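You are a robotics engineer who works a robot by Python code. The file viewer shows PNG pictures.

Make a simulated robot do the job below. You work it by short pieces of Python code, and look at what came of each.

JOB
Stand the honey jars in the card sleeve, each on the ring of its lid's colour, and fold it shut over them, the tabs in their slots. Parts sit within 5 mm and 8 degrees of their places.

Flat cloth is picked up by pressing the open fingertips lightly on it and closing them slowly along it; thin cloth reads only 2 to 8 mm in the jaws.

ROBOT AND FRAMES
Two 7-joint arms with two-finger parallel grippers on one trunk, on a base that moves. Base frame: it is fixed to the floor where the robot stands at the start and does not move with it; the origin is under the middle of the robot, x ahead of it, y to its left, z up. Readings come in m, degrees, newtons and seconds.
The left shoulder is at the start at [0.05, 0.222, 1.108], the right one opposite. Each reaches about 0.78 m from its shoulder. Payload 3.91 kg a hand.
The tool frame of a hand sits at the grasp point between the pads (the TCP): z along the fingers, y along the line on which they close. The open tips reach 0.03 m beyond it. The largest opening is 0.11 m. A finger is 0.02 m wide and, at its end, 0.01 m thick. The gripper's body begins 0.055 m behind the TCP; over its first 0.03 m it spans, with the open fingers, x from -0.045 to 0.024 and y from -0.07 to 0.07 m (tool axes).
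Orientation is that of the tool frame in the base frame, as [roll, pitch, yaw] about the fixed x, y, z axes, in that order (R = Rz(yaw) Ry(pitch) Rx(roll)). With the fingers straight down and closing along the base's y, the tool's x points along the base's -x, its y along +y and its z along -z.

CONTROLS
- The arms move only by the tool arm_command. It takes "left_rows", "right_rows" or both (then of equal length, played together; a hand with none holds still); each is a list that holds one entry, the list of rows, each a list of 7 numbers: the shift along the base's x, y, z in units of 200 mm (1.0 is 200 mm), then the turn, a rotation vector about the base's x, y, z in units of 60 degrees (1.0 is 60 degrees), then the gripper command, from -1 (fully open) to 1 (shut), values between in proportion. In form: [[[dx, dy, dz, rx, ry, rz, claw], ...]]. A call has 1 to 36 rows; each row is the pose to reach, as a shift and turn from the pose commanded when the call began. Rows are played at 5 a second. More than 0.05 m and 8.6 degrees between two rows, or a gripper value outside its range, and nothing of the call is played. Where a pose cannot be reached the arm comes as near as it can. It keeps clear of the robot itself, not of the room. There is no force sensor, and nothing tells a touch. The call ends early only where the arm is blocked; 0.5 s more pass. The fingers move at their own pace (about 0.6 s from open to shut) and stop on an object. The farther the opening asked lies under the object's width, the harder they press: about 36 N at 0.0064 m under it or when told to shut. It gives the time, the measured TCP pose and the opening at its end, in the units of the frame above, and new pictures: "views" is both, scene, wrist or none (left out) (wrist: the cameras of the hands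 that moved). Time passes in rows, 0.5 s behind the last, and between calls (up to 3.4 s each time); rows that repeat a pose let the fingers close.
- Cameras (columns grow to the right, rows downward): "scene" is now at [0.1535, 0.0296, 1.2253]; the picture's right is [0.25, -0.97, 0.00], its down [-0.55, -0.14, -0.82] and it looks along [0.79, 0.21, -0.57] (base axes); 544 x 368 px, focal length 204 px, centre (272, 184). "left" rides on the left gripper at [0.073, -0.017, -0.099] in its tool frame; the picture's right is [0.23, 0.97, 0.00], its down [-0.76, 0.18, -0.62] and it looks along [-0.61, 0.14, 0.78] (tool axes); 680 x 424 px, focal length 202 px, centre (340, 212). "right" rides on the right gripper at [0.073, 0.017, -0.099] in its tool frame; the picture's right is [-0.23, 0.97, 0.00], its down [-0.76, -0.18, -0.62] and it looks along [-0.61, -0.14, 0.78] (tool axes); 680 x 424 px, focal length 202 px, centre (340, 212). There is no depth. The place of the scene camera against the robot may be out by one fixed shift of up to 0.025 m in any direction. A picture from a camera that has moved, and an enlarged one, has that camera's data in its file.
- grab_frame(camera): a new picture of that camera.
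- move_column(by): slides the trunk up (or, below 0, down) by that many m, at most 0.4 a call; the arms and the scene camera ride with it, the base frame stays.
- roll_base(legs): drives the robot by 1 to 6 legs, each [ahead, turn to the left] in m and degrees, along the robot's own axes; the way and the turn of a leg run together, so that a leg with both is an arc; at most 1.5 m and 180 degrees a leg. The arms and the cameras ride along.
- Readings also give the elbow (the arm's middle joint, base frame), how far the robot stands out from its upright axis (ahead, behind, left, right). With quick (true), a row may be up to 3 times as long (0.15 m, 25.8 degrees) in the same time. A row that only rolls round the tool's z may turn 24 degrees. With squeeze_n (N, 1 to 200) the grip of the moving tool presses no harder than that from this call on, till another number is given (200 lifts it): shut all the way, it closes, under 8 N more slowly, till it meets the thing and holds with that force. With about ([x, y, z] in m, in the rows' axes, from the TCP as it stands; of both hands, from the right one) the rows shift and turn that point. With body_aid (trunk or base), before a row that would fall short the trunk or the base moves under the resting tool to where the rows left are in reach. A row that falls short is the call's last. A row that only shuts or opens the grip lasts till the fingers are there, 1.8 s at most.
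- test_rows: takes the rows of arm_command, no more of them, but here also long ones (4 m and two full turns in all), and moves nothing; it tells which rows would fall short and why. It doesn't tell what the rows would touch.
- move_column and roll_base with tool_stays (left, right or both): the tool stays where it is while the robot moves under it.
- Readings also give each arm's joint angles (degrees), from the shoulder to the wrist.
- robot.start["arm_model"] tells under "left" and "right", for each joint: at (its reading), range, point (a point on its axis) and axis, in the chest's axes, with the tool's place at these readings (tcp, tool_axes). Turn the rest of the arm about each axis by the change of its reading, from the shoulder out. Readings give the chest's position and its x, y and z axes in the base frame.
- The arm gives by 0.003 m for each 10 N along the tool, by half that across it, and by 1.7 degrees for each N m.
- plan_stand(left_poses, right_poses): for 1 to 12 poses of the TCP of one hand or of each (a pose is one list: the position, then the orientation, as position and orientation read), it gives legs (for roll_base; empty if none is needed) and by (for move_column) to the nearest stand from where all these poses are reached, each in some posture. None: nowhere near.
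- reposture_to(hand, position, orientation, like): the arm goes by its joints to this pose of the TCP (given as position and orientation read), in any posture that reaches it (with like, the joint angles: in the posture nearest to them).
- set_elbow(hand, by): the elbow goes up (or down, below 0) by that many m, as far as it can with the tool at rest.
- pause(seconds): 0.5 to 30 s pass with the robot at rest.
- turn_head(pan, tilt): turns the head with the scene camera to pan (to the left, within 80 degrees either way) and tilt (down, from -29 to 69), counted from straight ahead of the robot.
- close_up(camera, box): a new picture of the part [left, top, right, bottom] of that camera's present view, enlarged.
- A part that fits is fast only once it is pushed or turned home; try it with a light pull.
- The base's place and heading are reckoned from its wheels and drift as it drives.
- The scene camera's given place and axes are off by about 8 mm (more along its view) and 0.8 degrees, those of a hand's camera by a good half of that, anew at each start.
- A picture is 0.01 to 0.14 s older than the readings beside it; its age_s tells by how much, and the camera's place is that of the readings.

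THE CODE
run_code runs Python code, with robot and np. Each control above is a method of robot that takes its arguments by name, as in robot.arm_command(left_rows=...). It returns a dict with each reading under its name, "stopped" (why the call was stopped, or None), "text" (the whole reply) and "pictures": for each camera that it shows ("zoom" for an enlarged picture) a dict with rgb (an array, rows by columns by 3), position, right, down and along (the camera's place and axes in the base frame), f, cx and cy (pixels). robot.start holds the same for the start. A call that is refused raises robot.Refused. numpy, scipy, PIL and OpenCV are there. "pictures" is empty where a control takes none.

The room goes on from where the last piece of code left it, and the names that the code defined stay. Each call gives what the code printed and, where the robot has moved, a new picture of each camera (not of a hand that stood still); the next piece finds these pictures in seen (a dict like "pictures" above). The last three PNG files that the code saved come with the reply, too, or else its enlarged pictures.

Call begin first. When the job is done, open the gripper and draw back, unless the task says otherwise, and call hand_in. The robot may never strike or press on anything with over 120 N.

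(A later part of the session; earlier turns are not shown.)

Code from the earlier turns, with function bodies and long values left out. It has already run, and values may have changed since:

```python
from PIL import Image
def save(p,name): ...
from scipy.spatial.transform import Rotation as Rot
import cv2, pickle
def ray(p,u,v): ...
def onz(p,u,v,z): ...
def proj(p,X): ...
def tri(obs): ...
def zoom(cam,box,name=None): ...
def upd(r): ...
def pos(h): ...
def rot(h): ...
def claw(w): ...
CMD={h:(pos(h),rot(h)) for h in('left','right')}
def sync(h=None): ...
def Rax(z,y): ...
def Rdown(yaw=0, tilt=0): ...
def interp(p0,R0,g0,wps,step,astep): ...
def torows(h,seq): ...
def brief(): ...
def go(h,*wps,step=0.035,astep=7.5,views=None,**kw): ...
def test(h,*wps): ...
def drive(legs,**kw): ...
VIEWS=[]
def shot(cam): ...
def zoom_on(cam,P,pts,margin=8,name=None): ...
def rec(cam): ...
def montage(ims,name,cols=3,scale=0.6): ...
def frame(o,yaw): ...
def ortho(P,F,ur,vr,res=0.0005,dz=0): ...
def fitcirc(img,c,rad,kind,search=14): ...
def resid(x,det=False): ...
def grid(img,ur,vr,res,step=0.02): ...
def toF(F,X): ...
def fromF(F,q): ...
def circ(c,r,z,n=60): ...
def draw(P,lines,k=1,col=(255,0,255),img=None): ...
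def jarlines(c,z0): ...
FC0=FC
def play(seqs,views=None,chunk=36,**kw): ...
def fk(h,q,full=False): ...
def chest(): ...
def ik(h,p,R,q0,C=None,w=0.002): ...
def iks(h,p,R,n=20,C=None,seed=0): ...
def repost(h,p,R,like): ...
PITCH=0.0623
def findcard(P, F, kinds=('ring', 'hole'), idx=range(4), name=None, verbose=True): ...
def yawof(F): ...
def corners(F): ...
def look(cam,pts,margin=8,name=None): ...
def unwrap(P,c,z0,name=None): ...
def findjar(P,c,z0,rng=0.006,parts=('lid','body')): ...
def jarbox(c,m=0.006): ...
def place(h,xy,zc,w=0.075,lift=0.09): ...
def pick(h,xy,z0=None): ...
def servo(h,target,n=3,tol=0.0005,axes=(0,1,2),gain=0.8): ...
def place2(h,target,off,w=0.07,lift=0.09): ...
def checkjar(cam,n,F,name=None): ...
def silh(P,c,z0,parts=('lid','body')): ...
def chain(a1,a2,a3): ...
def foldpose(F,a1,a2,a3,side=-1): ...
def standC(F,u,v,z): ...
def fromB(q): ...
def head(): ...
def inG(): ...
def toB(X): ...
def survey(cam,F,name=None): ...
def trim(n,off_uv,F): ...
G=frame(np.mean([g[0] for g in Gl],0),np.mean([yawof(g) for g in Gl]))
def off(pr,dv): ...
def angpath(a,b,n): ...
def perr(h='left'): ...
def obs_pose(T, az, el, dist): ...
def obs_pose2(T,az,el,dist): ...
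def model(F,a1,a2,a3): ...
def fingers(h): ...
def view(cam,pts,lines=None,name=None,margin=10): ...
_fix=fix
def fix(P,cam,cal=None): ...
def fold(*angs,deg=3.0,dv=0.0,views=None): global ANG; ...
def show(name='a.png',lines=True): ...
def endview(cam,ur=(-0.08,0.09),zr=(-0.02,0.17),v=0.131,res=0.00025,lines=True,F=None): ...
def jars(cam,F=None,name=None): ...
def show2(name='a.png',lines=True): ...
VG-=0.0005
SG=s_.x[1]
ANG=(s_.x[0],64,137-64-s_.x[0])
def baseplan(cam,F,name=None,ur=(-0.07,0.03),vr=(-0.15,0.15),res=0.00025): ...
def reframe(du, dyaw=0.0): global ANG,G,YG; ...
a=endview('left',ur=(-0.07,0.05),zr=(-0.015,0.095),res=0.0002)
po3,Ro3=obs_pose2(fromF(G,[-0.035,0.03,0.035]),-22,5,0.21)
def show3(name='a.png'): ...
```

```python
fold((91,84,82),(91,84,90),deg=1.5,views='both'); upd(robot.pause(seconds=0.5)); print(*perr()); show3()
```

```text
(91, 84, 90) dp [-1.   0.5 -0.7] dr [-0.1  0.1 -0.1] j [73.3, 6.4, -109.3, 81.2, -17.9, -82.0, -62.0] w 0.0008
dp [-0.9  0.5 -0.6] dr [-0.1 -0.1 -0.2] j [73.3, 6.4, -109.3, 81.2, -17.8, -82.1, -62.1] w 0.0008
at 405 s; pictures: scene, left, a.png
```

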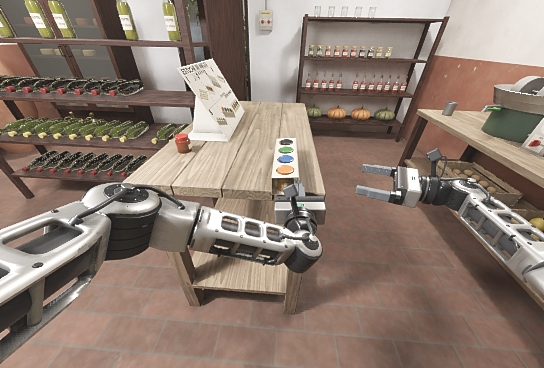

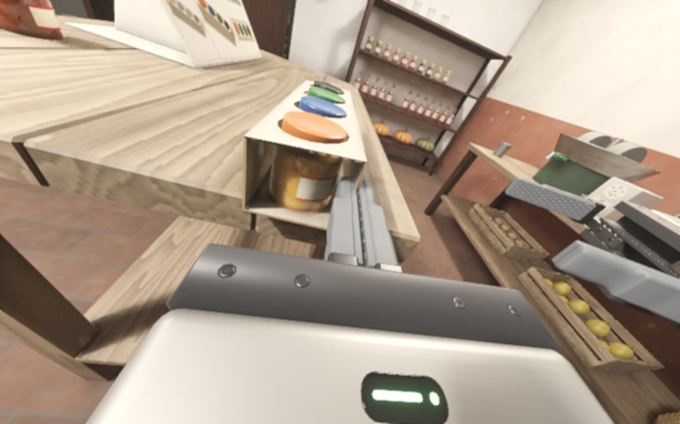

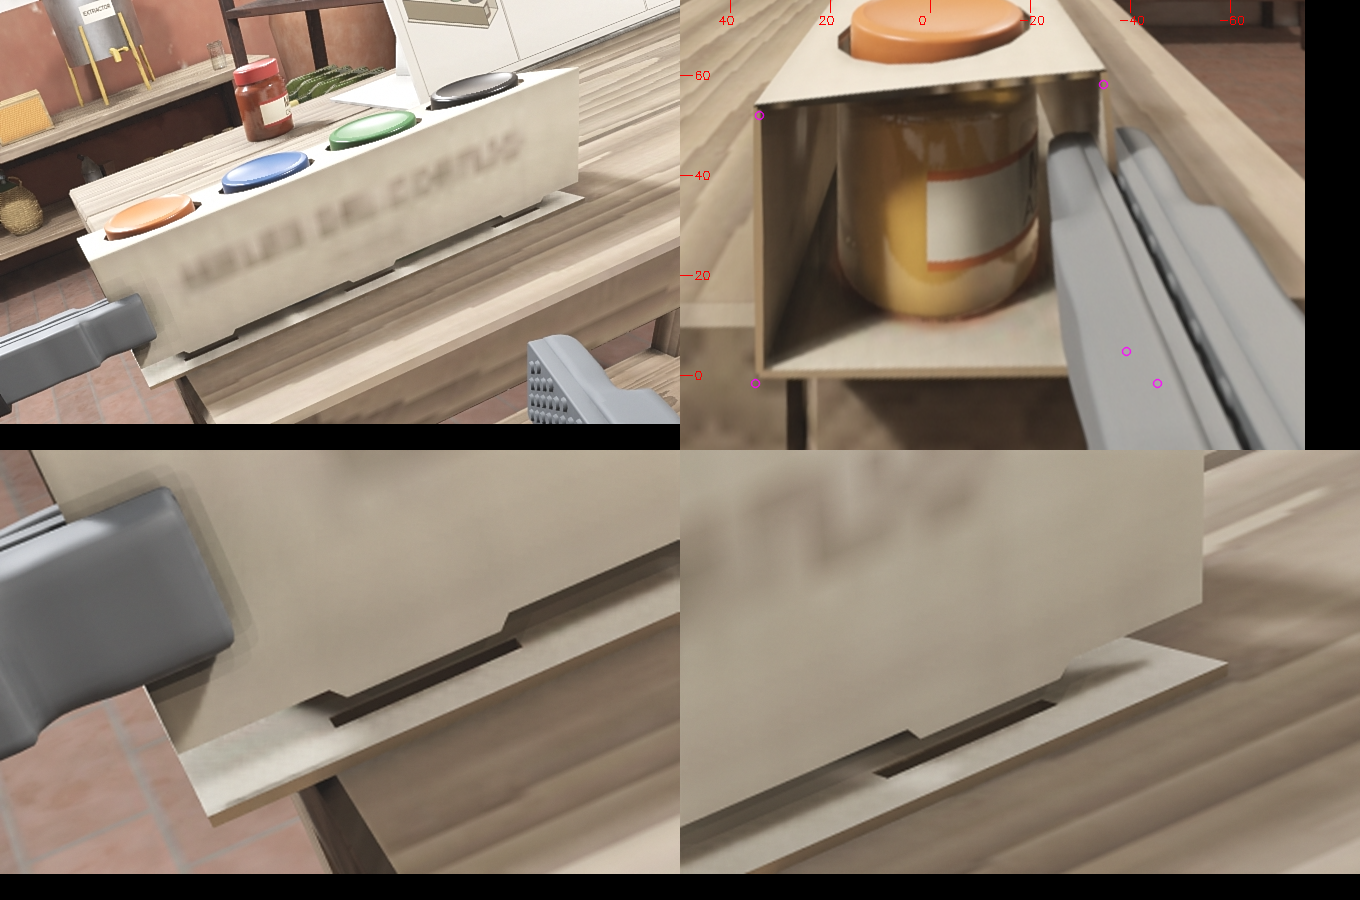

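```python
def tabviews():
    Pb=view('right',fromF(G,[[-0.05,0.135,-0.003],[-0.03,0.135,0.02],[-0.05,0.07,-0.003],[-0.03,0.07,0.02]]),margin=2)[0]
    Pd=view('right',fromF(G,[[-0.05,-0.135,-0.003],[-0.03,-0.135,0.02],[-0.05,-0.06,-0.003],[-0.03,-0.06,0.02]]),margin=2)[0]
    return Pb,Pd
Pb,Pd=tabviews()
def onv(P,u,v,vv):
    o,d=ray(P,u,v); o=toF(G,o); d=np.array([d@G[1],d@G[2],d[2]]); return o+d*(vv-o[1])/d[1]
sl=np.array([toF(G,onz(Pd,u,v,G[0][2])) for u,v in[(194,323),(209,328),(377,254),(363,250)]]); print(sl*1000)
cn=toF(G,onz(Pd,548,213,G[0][2])); print('corner',cn*1000)
vc=sl[:,1].mean()
tb=np.array([onv(Pd,239,288,vc+0.0122),onv(Pd,379,227,vc-0.0122)]); print('tab',tb*1000)
print('wall corner',onv(Pd,523,152,cn[1])*1000)
print('cam',toF(G,Pd['position']))
h1,h2,h3,d=chain(*ANG); print('model tab tip',(h3+0.0555*d)*1000,'edge',(h3+0.0535*d)*1000)
```

```text
[[ -34.6849  -75.4902    0.    ]
 [ -38.0307  -75.5834    0.    ]
 [ -37.3257 -104.9137    0.    ]
 [ -34.3551 -104.8719    0.    ]]
corner [ -46.6553 -126.7148    0.    ]
tab [[ -41.5867  -78.0148    5.4399]
 [ -40.5327 -102.4148    5.1694]]
wall corner [ -40.8674 -126.7148    7.256 ]
cam [-0.3192  0.1297  0.1349]
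model tab tip [-39.5135   2.7167] edge [-39.3392   4.7091]
at 405 s; pictures: 716_zoom.png, 718_zoom.png
```

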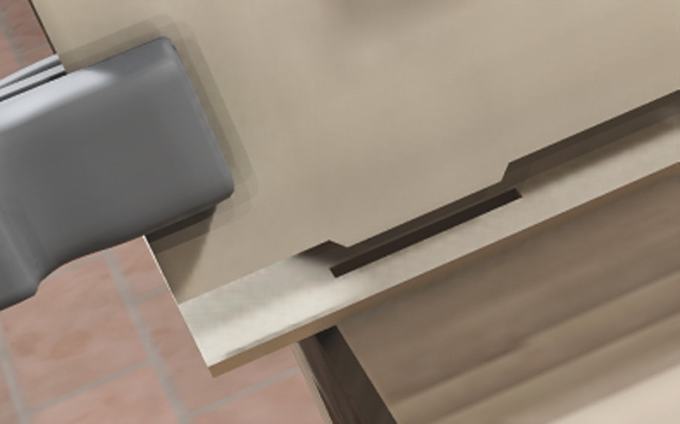

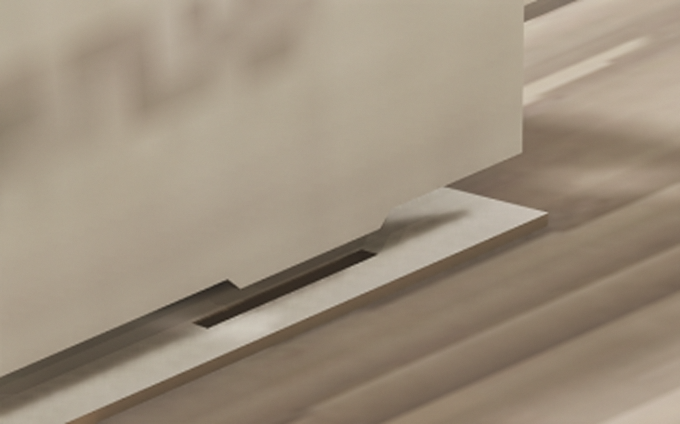

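```python
def wallpose(u,z,th):
    d=np.array([np.cos(np.radians(th)),np.sin(np.radians(th))]); g=np.array([u,z])/1000-(0.0555-SG)*d
    p=fromF(G,[g[0],VG,g[1]]); xa=-(d[0]*G[1]+d[1]*np.array([0,0,1.])); za=-G[2]
    return p,Rot.from_matrix(np.column_stack([xa,np.cross(za,xa),za]))
def wall(u,z,th,step=0.001):
    go('left',wallpose(u,z,th),(None,None),step=step,astep=1.0); upd(robot.pause(seconds=0.5)); print((u,z,th),*perr())
def show4(name='a.png'):
    Pb,Pd=tabviews()
    Pm=view('right',fromF(G,[[-0.05,0.03,-0.003],[-0.03,0.03,0.015],[-0.05,-0.03,-0.003],[-0.03,-0.03,0.015]]),margin=2)[0]
    c=endview('left',ur=(-0.075,0.05),zr=(-0.015,0.07),res=0.0002,lines=False)
    montage([Pd['rgb'],Pm['rgb'],Pb['rgb'],c],name,2,1); return Pb,Pd
wall(-36.5,-1.4,269); Pb,Pd=show4()
```

```text
(-36.5, -1.4, 269) dp [-0.7  0.3 -0.5] dr [-0.1 -0.  -0.1] j [74.5, 5.9, -111.7, 80.9, -16.5, -82.6, -63.9] w 0.0008
at 406 s; pictures: scene, left, a.png
```

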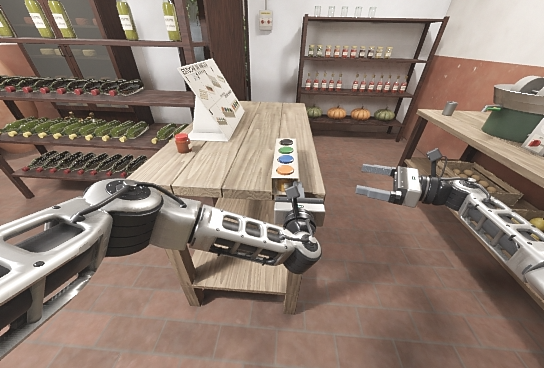

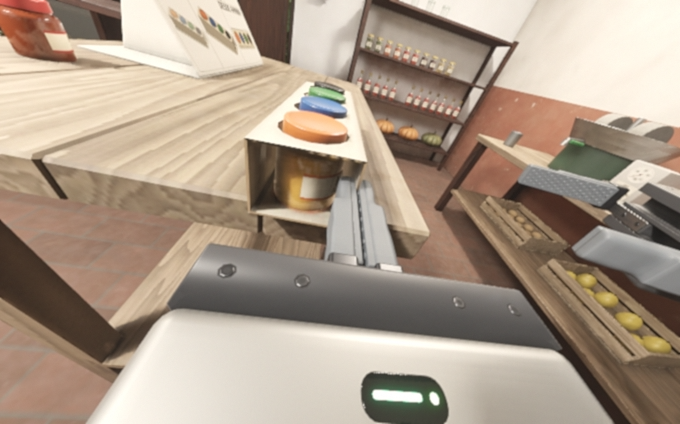

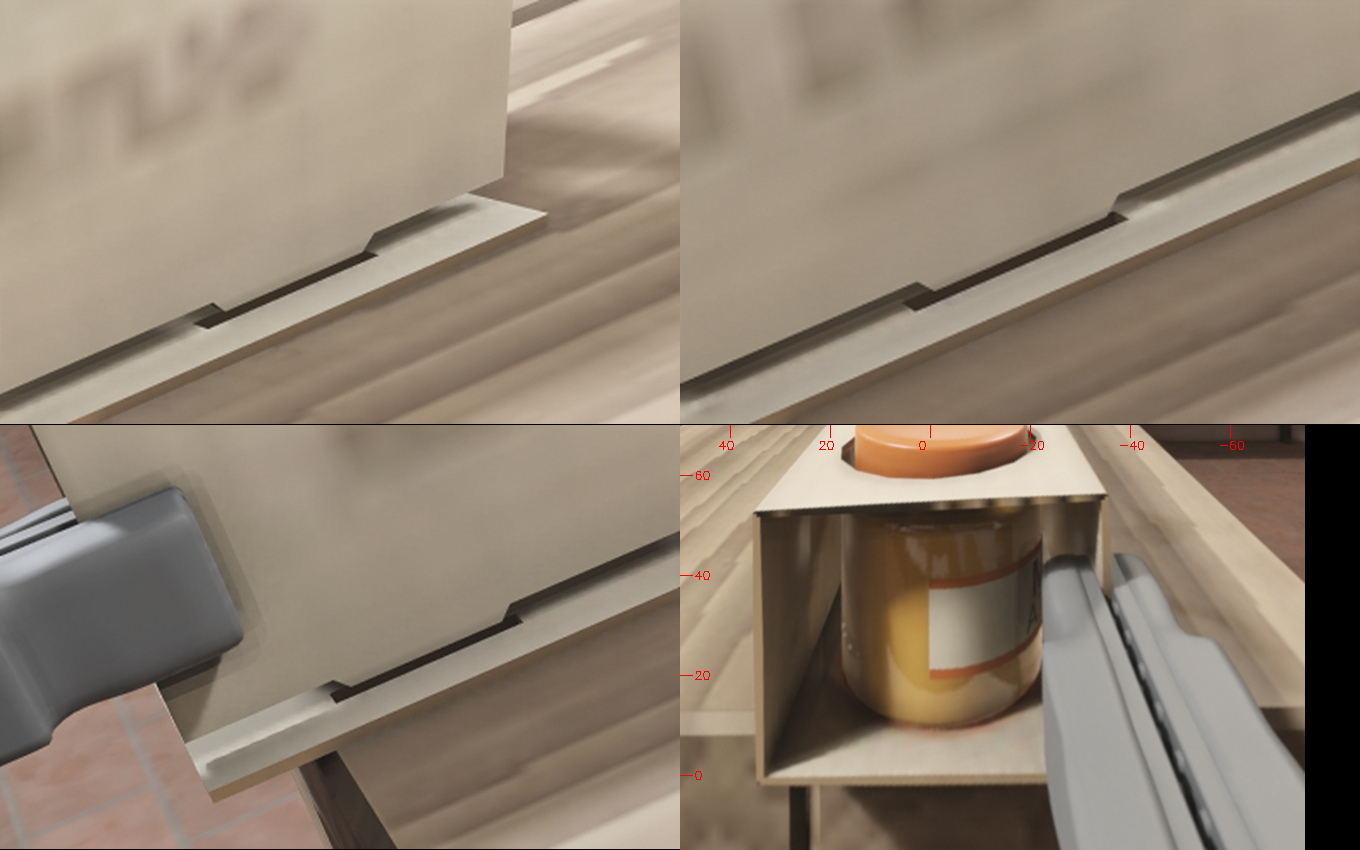

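```python
sl=np.array([toF(G,onz(Pd,u,v,G[0][2])) for u,v in[(194,323),(209,328),(377,254),(363,250)]]); print(sl*1000)
cn=toF(G,onz(Pd,548,213,G[0][2])); vc=sl[:,1].mean()
print('tab',np.array([onv(Pd,224,311,vc+0.0122),onv(Pd,363,251,vc-0.0122)])*1000)
print('wall corner',onv(Pd,503,177,cn[1])*1000)
Image.fromarray(cv2.resize(Pd['rgb'][150:350,170:570],None,fx=3,fy=3,interpolation=cv2.INTER_CUBIC)).save('a.png')
```

```text
[[ -34.4009  -75.7125    0.    ]
 [ -37.7502  -75.8055    0.    ]
 [ -37.0375 -105.171     0.    ]
 [ -34.0637 -105.1293    0.    ]]
tab [[ -37.8898  -78.2546    1.5475]
 [ -37.0766 -102.6546    1.2851]]
wall corner [ -37.0053 -126.9985    3.3017]
at 406 s; pictures: a.png
```

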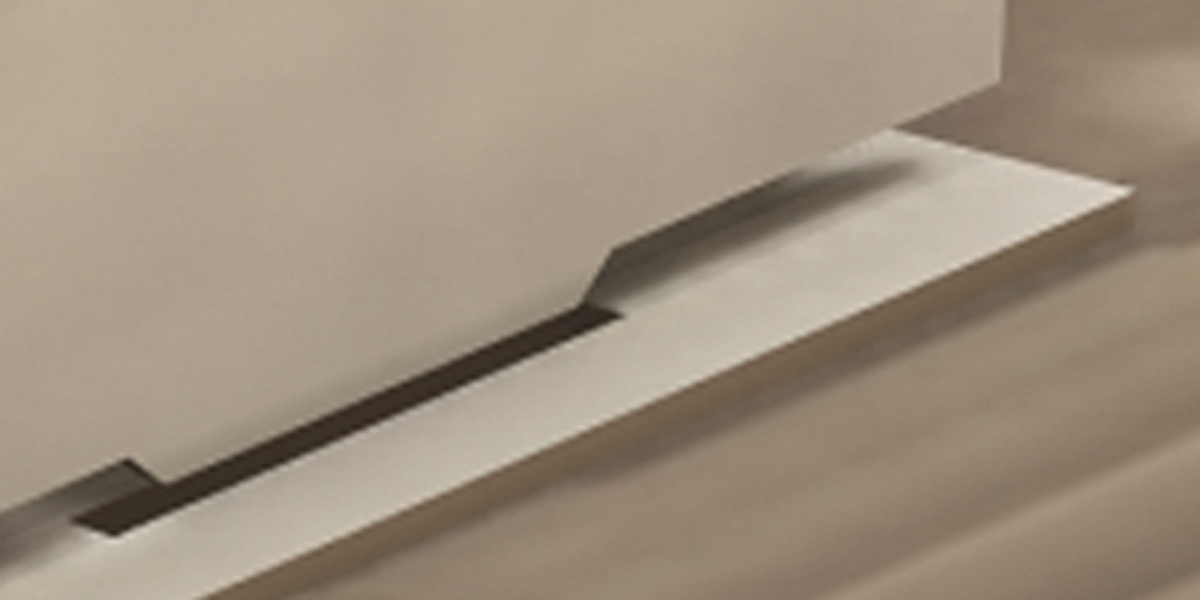

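```python
wall(-35.8,-2.0,269.3,step=0.0005)
wall(-35.8,-4.9,269.5,step=0.0006); Pb,Pd=show4()
```

```text
(-35.8, -2.0, 269.3) dp [-0.1  0.   0.1] dr [-0.2 -0.   0. ] j [74.6, 6.1, -111.9, 81.1, -16.6, -82.5, -64.1] w 0.0008
(-35.8, -4.9, 269.5) dp [-0.5  1.5 -0.1] dr [-0.3  0.2  0.1] j [74.2, 5.8, -112.0, 80.6, -16.9, -82.4, -63.9] w 0.0008
at 410 s; pictures: scene, left, a.png
```

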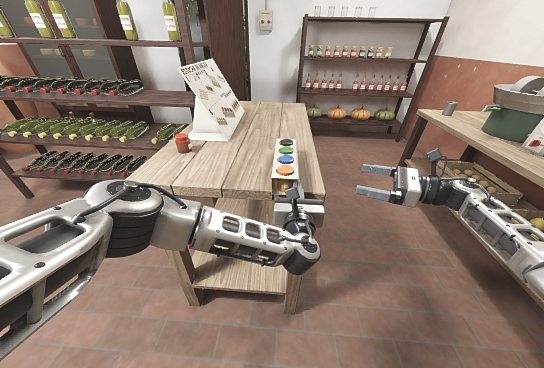

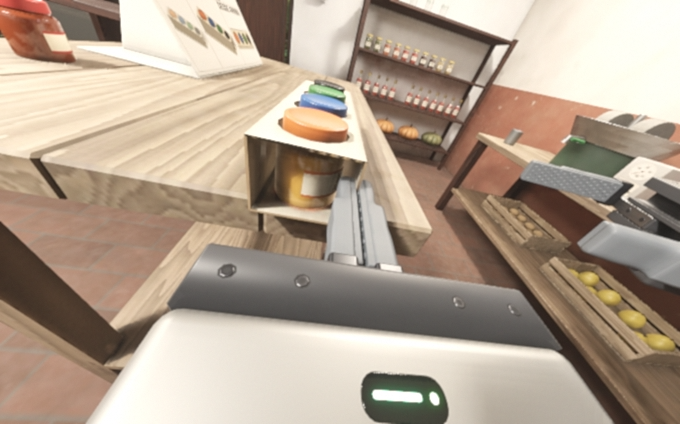

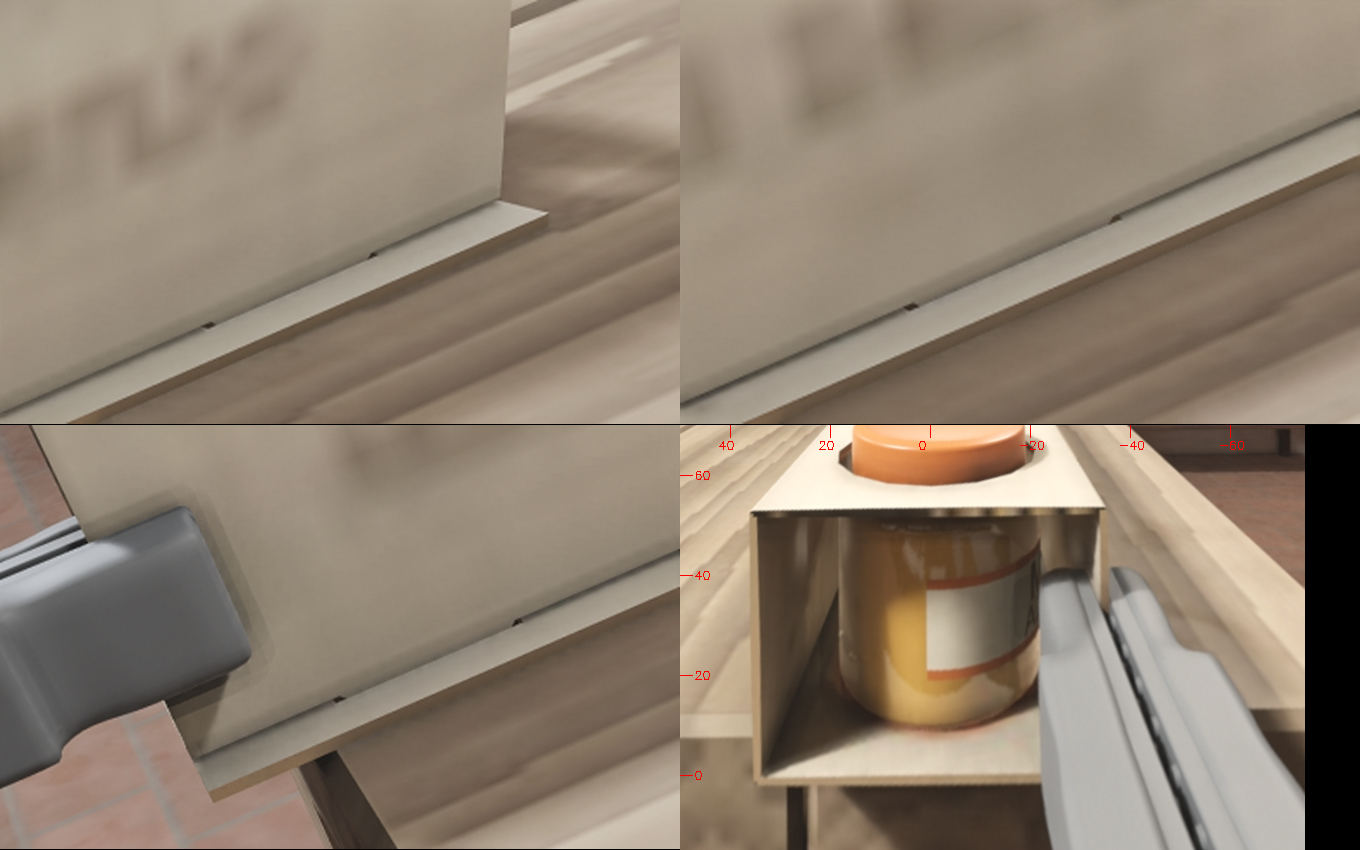

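```python
wall(-35.8,-6.2,269.6,step=0.0005)
Pb,Pd=show4('b.png')
go('left',(None,None,claw(0.009))); go('left',(None,None),(None,None)); upd(robot.pause(seconds=2)); print(*perr())
Pb,Pd=show4('a.png')
```

```text
(-35.8, -6.2, 269.6) dp [-0.5  1.5  0.8] dr [-0.3  0.1  0. ] j [74.2, 5.8, -112.1, 80.4, -17.0, -82.3, -63.9] w 0.0008
dp [-1.   1.4  0. ] dr [ 0.2  0.2 -0.2] j [74.1, 5.9, -112.0, 80.5, -16.7, -82.1, -64.0] w 0.0098
at 415 s; pictures: scene, left, b.png, a.png
```

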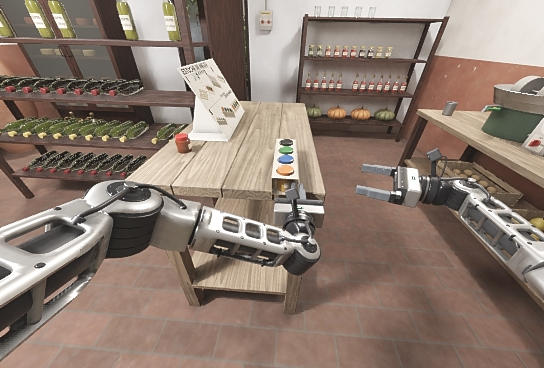

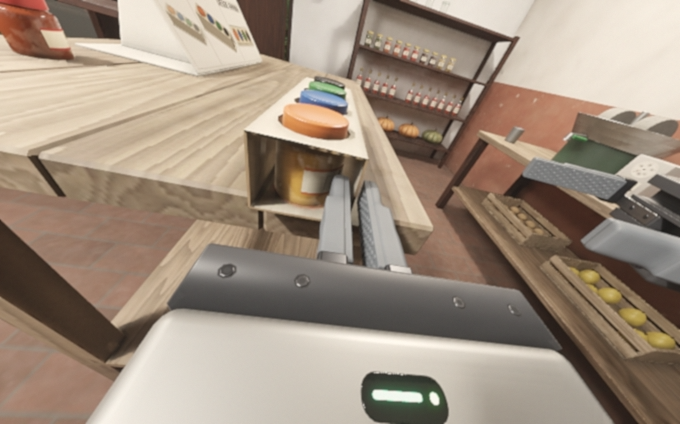

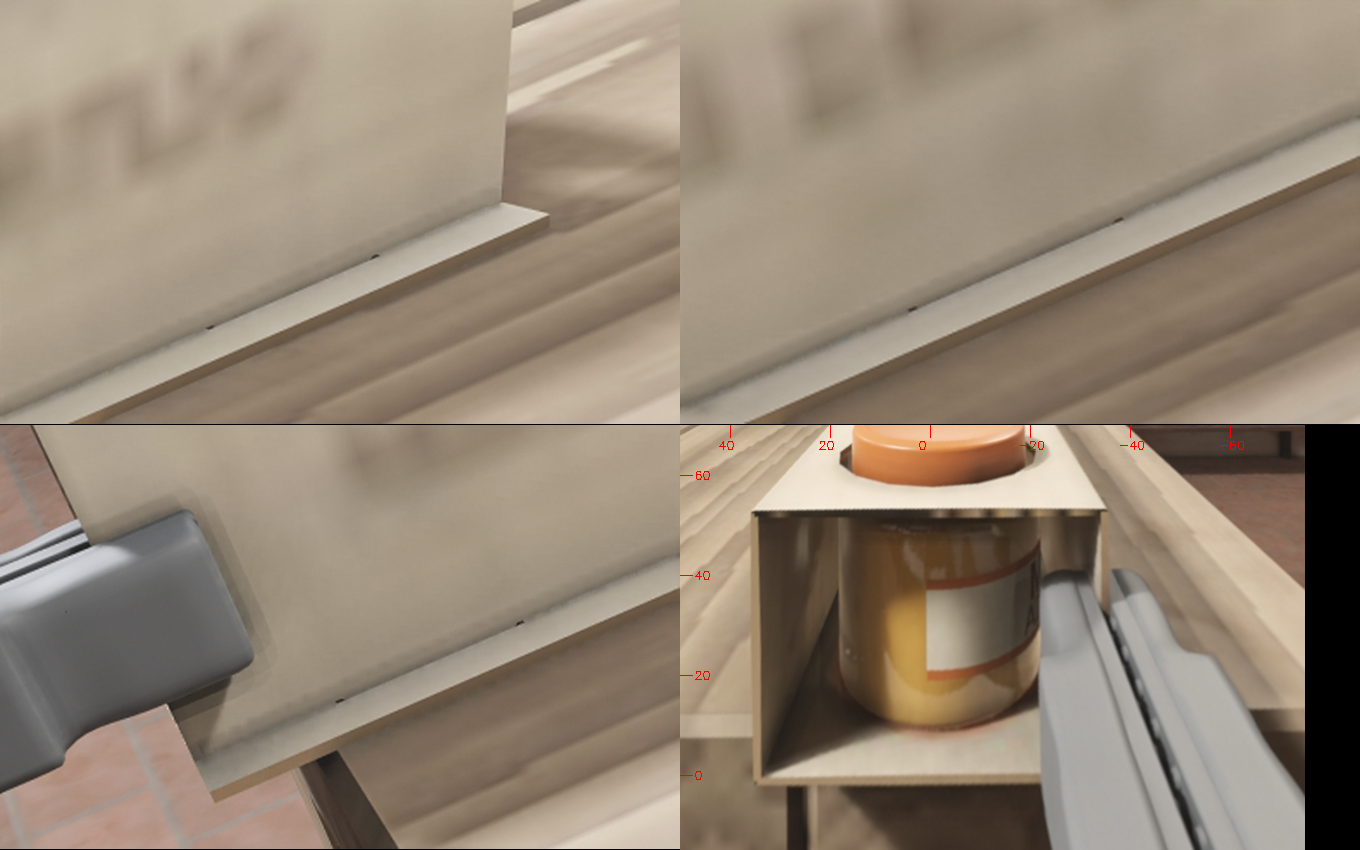

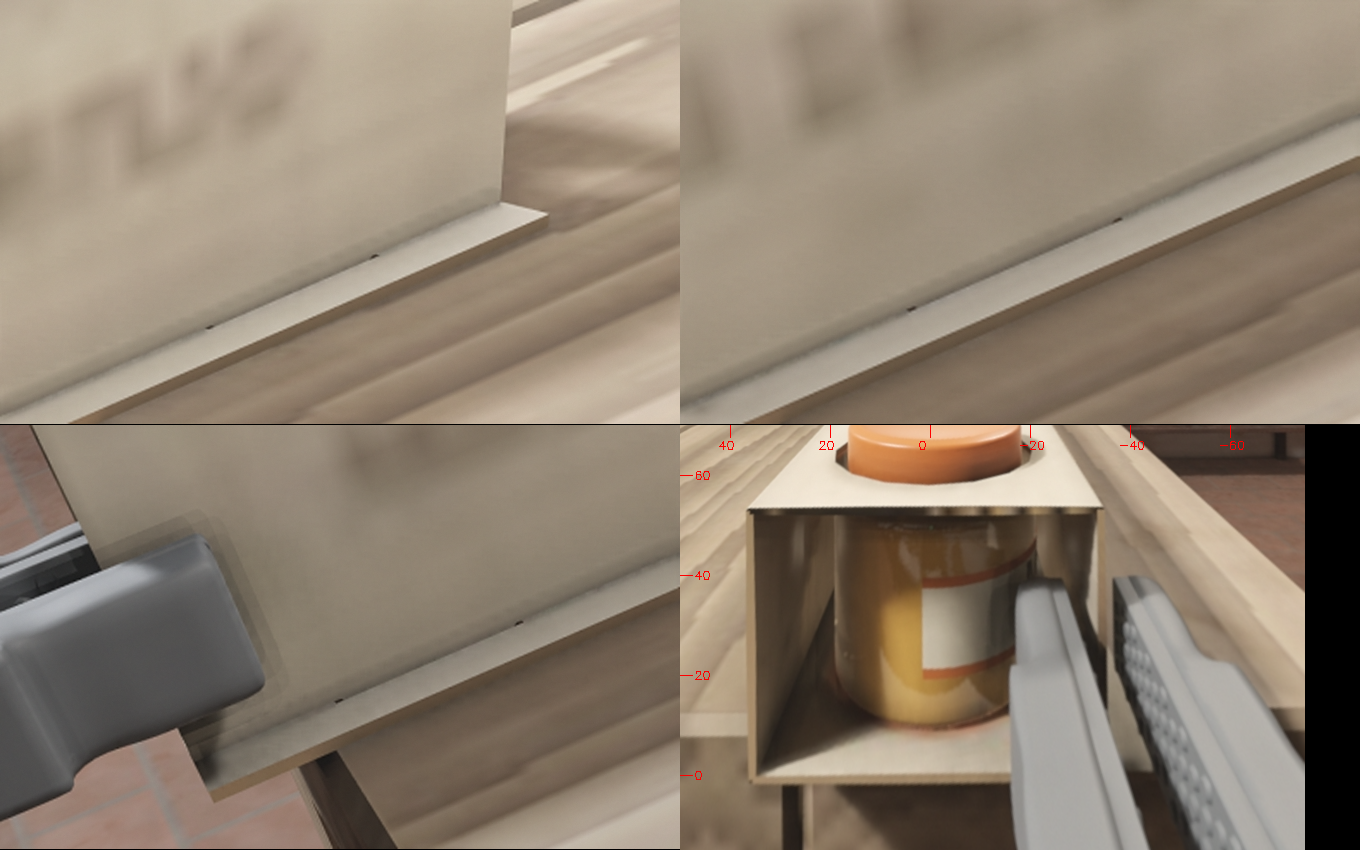

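```python
pw_,Rw=wallpose(-35.3,-5,270)
def tiltpose(ut,vt,zt,t):
    R=Rot.from_rotvec(np.radians(t)*G[1])*Rw
    tip=fromF(G,[ut,vt,zt]); return tip-0.03*R.apply([0,0,1]),R
pt,Rt=tiltpose(-0.0353,0.1195,0.025,28); print(Rt.apply([0,0,1])@G[2],Rt.apply([0,0,1])[2],toF(G,pt))
mv=-0.0955*G[2]+0.008*G[1]
test('left',(pt,Rt),(pt+mv,Rt))
if Rt.apply([0,0,1])[2]<0:
    go('left',tiltpose(-0.0353,0.121,0.025,0),step=0.003)
    go('left',tiltpose(-0.0353,0.121,0.025,14),tiltpose(-0.0353,0.121,0.025,28),(pt,Rt),step=0.003,astep=2.5,views='both')
    upd(robot.pause(seconds=0.5)); print(*perr())
    Pb,Pd=show4('a.png')
```

```text
-0.8829475928589269 -0.46947156278589075 [-0.0353  0.146   0.0391]
every row is in reach
dp [ 0.6  0.8 -0.4] dr [-0. -0.  0.] j [80.7, 10.3, -99.3, 87.5, 17.5, -75.6, -84.8] w 0.0098
at 419 s; pictures: scene, left, a.png
```

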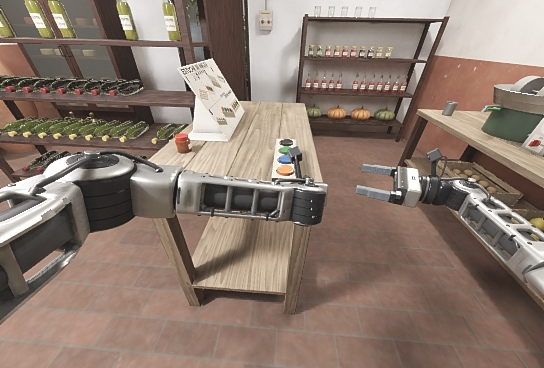

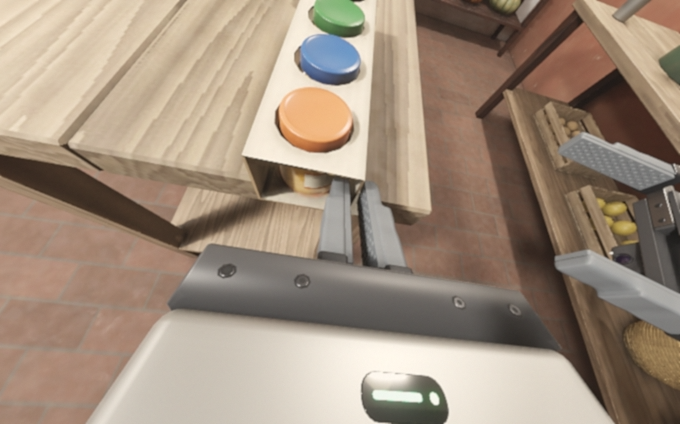

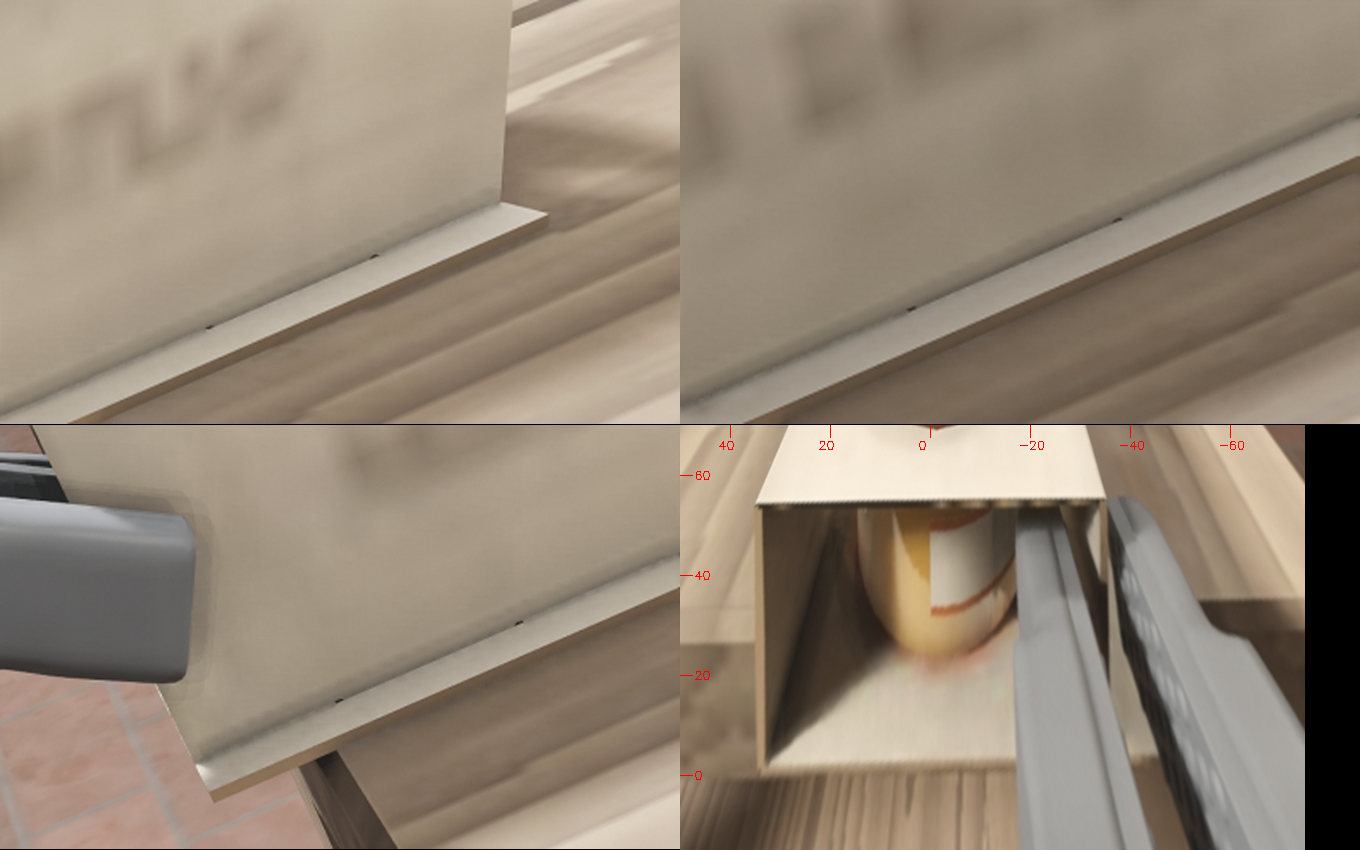

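```python
go('left',(pt-0.002*G[2]-0.0004*G[1],None),(None,None),step=0.001)
go('left',(None,None,1.0)); go('left',(None,None),(None,None)); print(*perr())
Gstart=G; pstart=pos('left').copy(); cstart=CMD['left'][0].copy()
def slide(fr):
    global G
    go('left',(cstart+fr*mv-[0,0,0.0006],None),(None,None),step=0.002); upd(robot.pause(seconds=0.5))
    d=pos('left')-pstart; d[2]=0
    G=frame(Gstart[0]+d,yawof(Gstart)); print(toF(Gstart,G[0])*1000,*perr())
slide(0.33)
def show5(name='a.png'):
    pts=fromF(G,[[0.04,0.14,0.0],[0.04,-0.14,0.07],[-0.06,0.14,0.07],[-0.06,-0.14,0.07],[-0.05,0.14,0],[-0.05,-0.14,0],[0.04,0.14,0.07]])
    Pb,Pd=tabviews()
    c=endview('left',ur=(-0.075,0.05),zr=(-0.015,0.07),res=0.0002,lines=False)
    montage([view('right',pts,model(G,90,90,90))[1],Pd['rgb'],Pb['rgb'],c],name,2,1)
show5()
```

```text
dp [-0.5  0.2 -0.1] dr [-0.   0.1  0.2] j [80.7, 10.0, -99.1, 86.8, 17.5, -75.3, -84.8] w 0.0008
[  2.4886 -31.4842   0.    ] dp [-0.6  0.2  0.5] dr [-0.   0.1 -0. ] j [80.8, 8.5, -98.5, 78.9, 18.6, -69.3, -87.7] w 0.0008
at 425 s; pictures: scene, left, a.png
```

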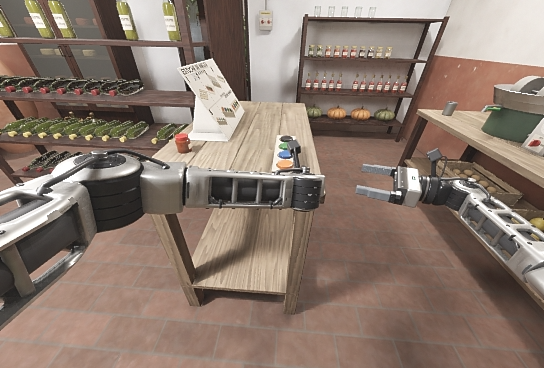

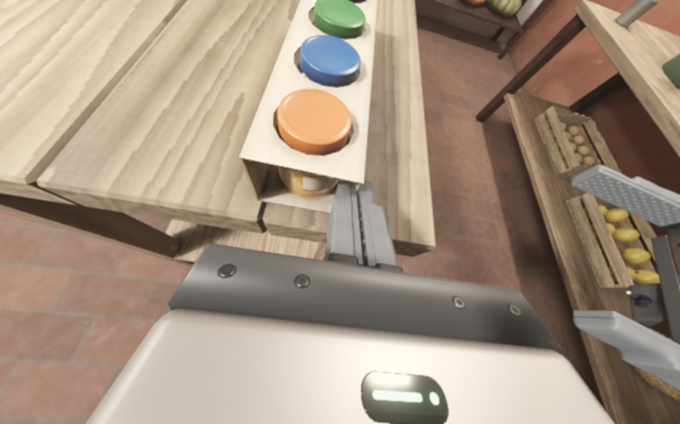

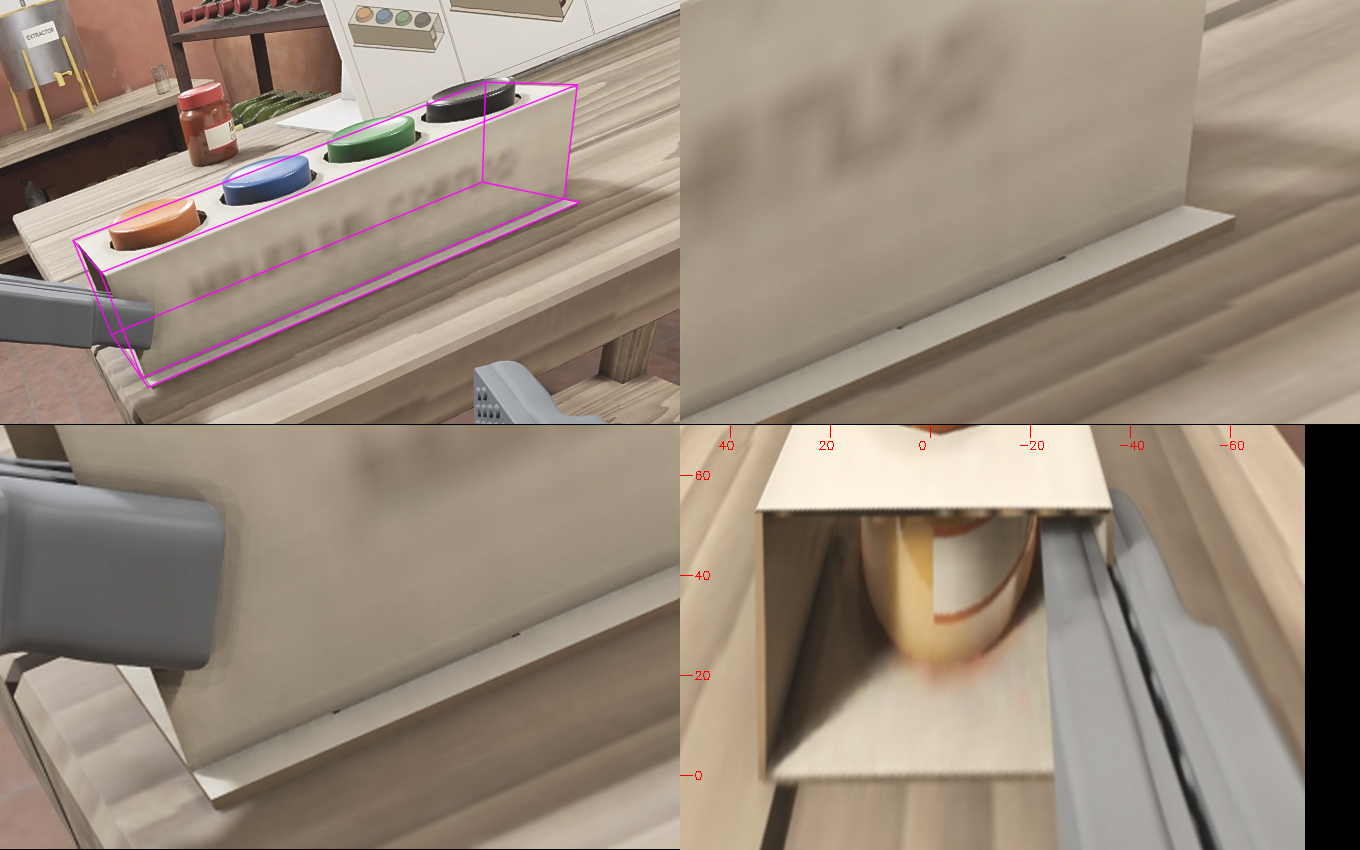

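```python
c0=CMD['left'][0].copy()
go('left',(c0+[0,0,0.0031],None),(None,None),step=0.001); upd(robot.pause(seconds=0.5)); print(*perr())
show5()
```

```text
dp [-0.1 -0.3 -1.8] dr [ 0.3  0.4 -0.1] j [80.9, 8.6, -98.3, 79.1, 18.9, -69.3, -87.8] w 0.0008
at 427 s; pictures: scene, a.png
```

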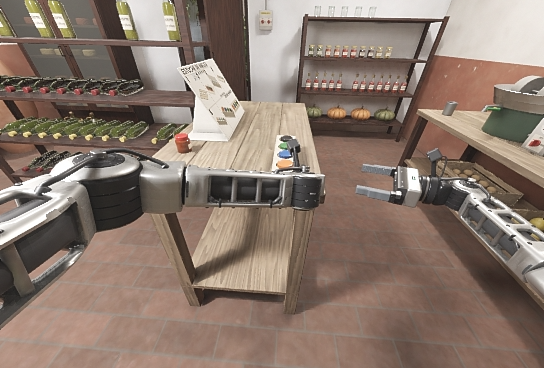

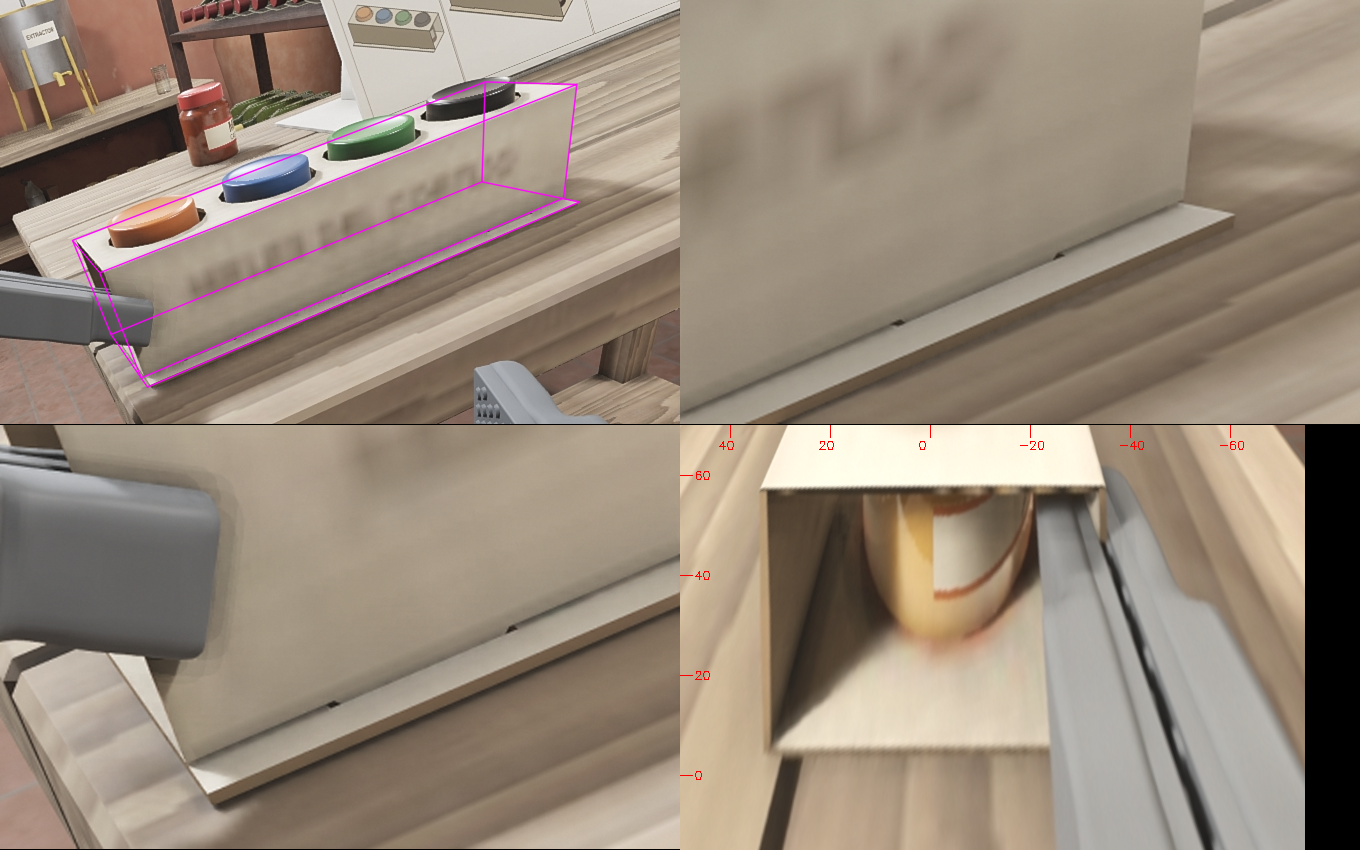

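```python
go('left',(c0,None),(None,None),step=0.001); upd(robot.pause(seconds=0.5)); print(*perr())
slide(0.66); slide(1.0)
show5()
```

```text
dp [ 0.1 -1.4  0.3] dr [-0.   0.3  0. ] j [80.7, 8.5, -98.4, 78.8, 18.6, -69.2, -87.7] w 0.0008
[  5.286  -61.2496   0.    ] dp [-0.5  2.   0.1] dr [-0.  0. -0.] j [80.7, 6.4, -97.9, 70.2, 19.9, -63.3, -90.8] w 0.0008
[  7.8696 -95.2815   0.    ] dp [-0.6  0.4  0.7] dr [-0.   0.   0.1] j [80.5, 2.9, -97.1, 59.1, 21.8, -56.4, -94.8] w 0.0008
at 437 s; pictures: scene, left, a.png
```

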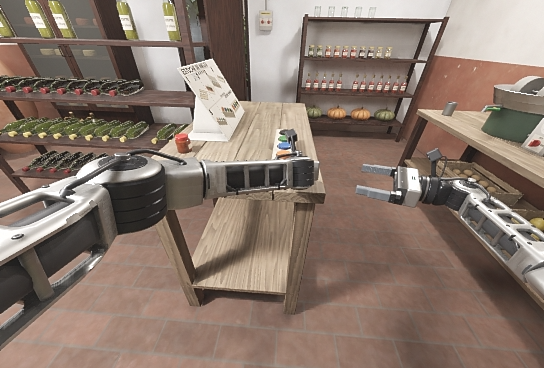

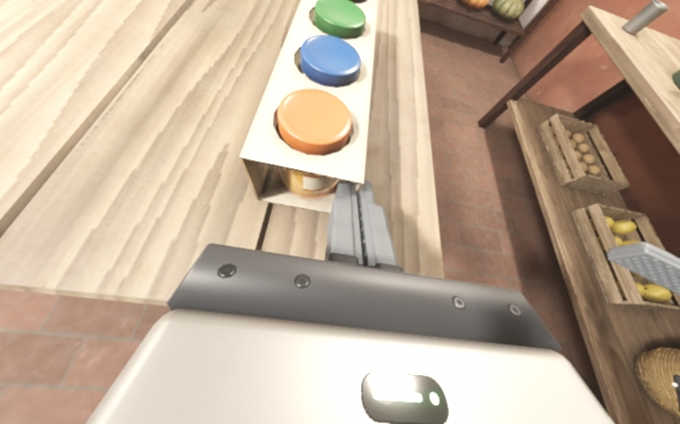

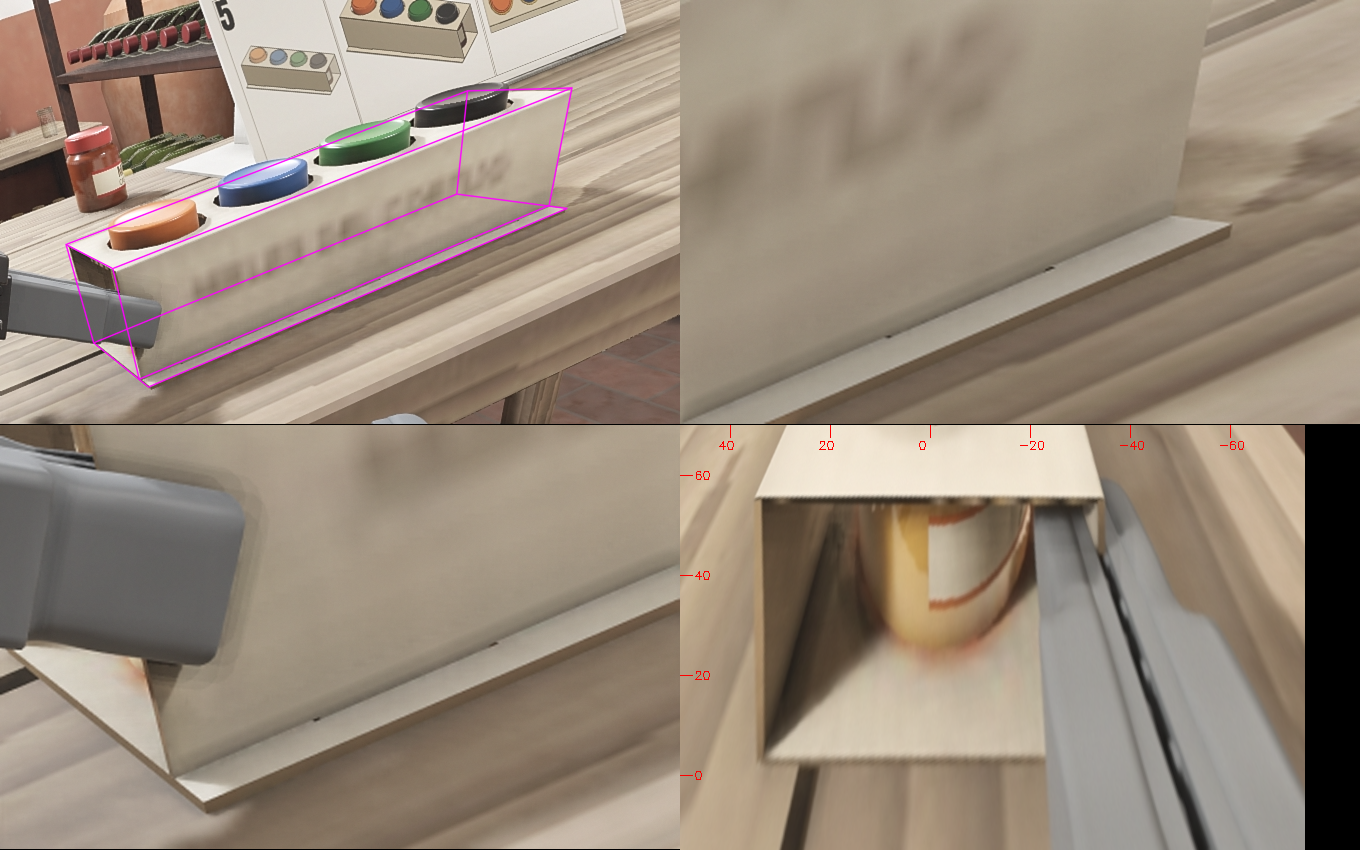

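```python
go('left',(CMD['left'][0]-[0,0,0.0008],None),(None,None)); print(*perr())
go('left',(None,None,claw(0.009))); go('left',(None,None),(None,None)); print(*perr())
go('left',(CMD['left'][0]+0.02*G[2]+[0,0,0.004],None),step=0.003)
go('left',(CMD['left'][0]+0.05*G[2]+[0,0,0.05],None),step=0.015)
go('left',(None,None,-1)); upd(robot.pause(seconds=3))
# look from above
pl,Rl=fromF(G,[0.0,0.13,0.17]),Rot.from_rotvec(np.radians(50)*G[1])*Rw
test('left',(pl,Rl))
```

```text
dp [-0.6  0.4  1.5] dr [-0.   0.   0.1] j [80.5, 2.9, -97.1, 59.1, 21.8, -56.4, -94.8] w 0.0008
dp [0.5 0.3 1.1] dr [-0.   0.   0.1] j [80.4, 2.8, -97.2, 58.7, 21.8, -56.2, -94.8] w 0.0097
every row is in reach
at 445 s; pictures: scene, left
```

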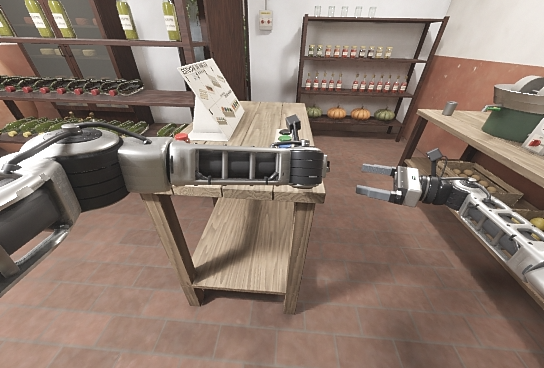

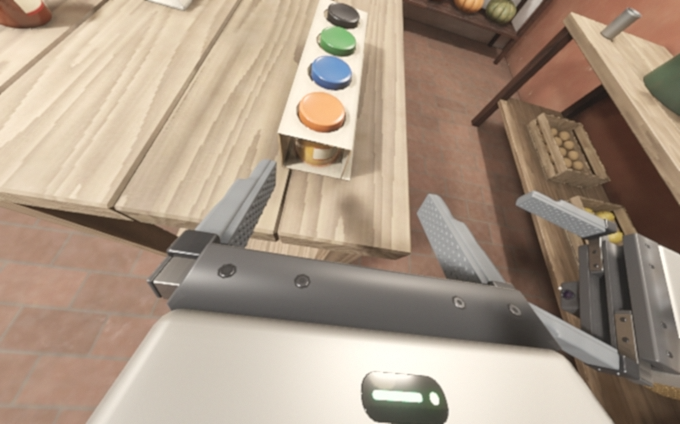

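```python
go('left',(pl,Rl),step=0.02); upd(robot.pause(seconds=1))
P=look('left',fromF(G,[[u,v,z] for u in(-0.05,0.05) for v in(-0.14,0.14) for z in(0,0.06)]),5)
print(toF(G,P['position']))
ur=(-0.06,0.05);vr=(-0.15,0.15);res=0.00025
a=grid(ortho(P,G,ur,vr,res,dz=0.061),ur,vr,res,0.01); b=grid(ortho(P,G,ur,vr,res,dz=0.053),ur,vr,res,0.01)
for i in range(4):
    cv2.circle(a,(int((vr[1]-(1.5-i)*PITCH)/res),int(ur[1]/res)),int(0.022/res),(255,0,255),1,cv2.LINE_AA)
    cv2.circle(b,(int((vr[1]-(1.5-i)*PITCH)/res),int(ur[1]/res)),int(0.0255/res),(255,0,255),1,cv2.LINE_AA)
montage([a,b],'a.png',1,1)
P2=look('left',fromF(G,[[u,v,0] for u in(-0.14,0.06) for v in(0.05,0.22)]),5)
ur=(-0.15,0.06);vr=(0.05,0.23)
montage([grid(ortho(P2,G,ur,vr,0.0004,dz=-0.002),ur,vr,0.0004,0.01),grid(ortho(_fix(L1_:=VIEWS[4]['P'],'left'),FC0,ur,vr,0.0004,dz=-0.002),ur,vr,0.0004,0.01)],'b.png',2,1)
Pb,Pd=tabviews()
pts=fromF(G,[[0.04,0.14,0.0],[0.04,-0.14,0.07],[-0.06,0.14,0.07],[-0.06,-0.14,0.07],[-0.05,0.14,0],[-0.05,-0.14,0],[0.04,0.14,0.07]])
Pm=view('right',fromF(G,[[-0.05,0.03,-0.003],[-0.03,0.03,0.015],[-0.05,-0.03,-0.003],[-0.03,-0.03,0.015]]),margin=2)[0]
montage([view('right',pts)[1],Pd['rgb'],Pb['rgb'],Pm['rgb']],'c.png',2,1)
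```

```text
[0.0273 0.1364 0.2958]
at 448 s; pictures: scene, left, a.png, b.png, c.png
```

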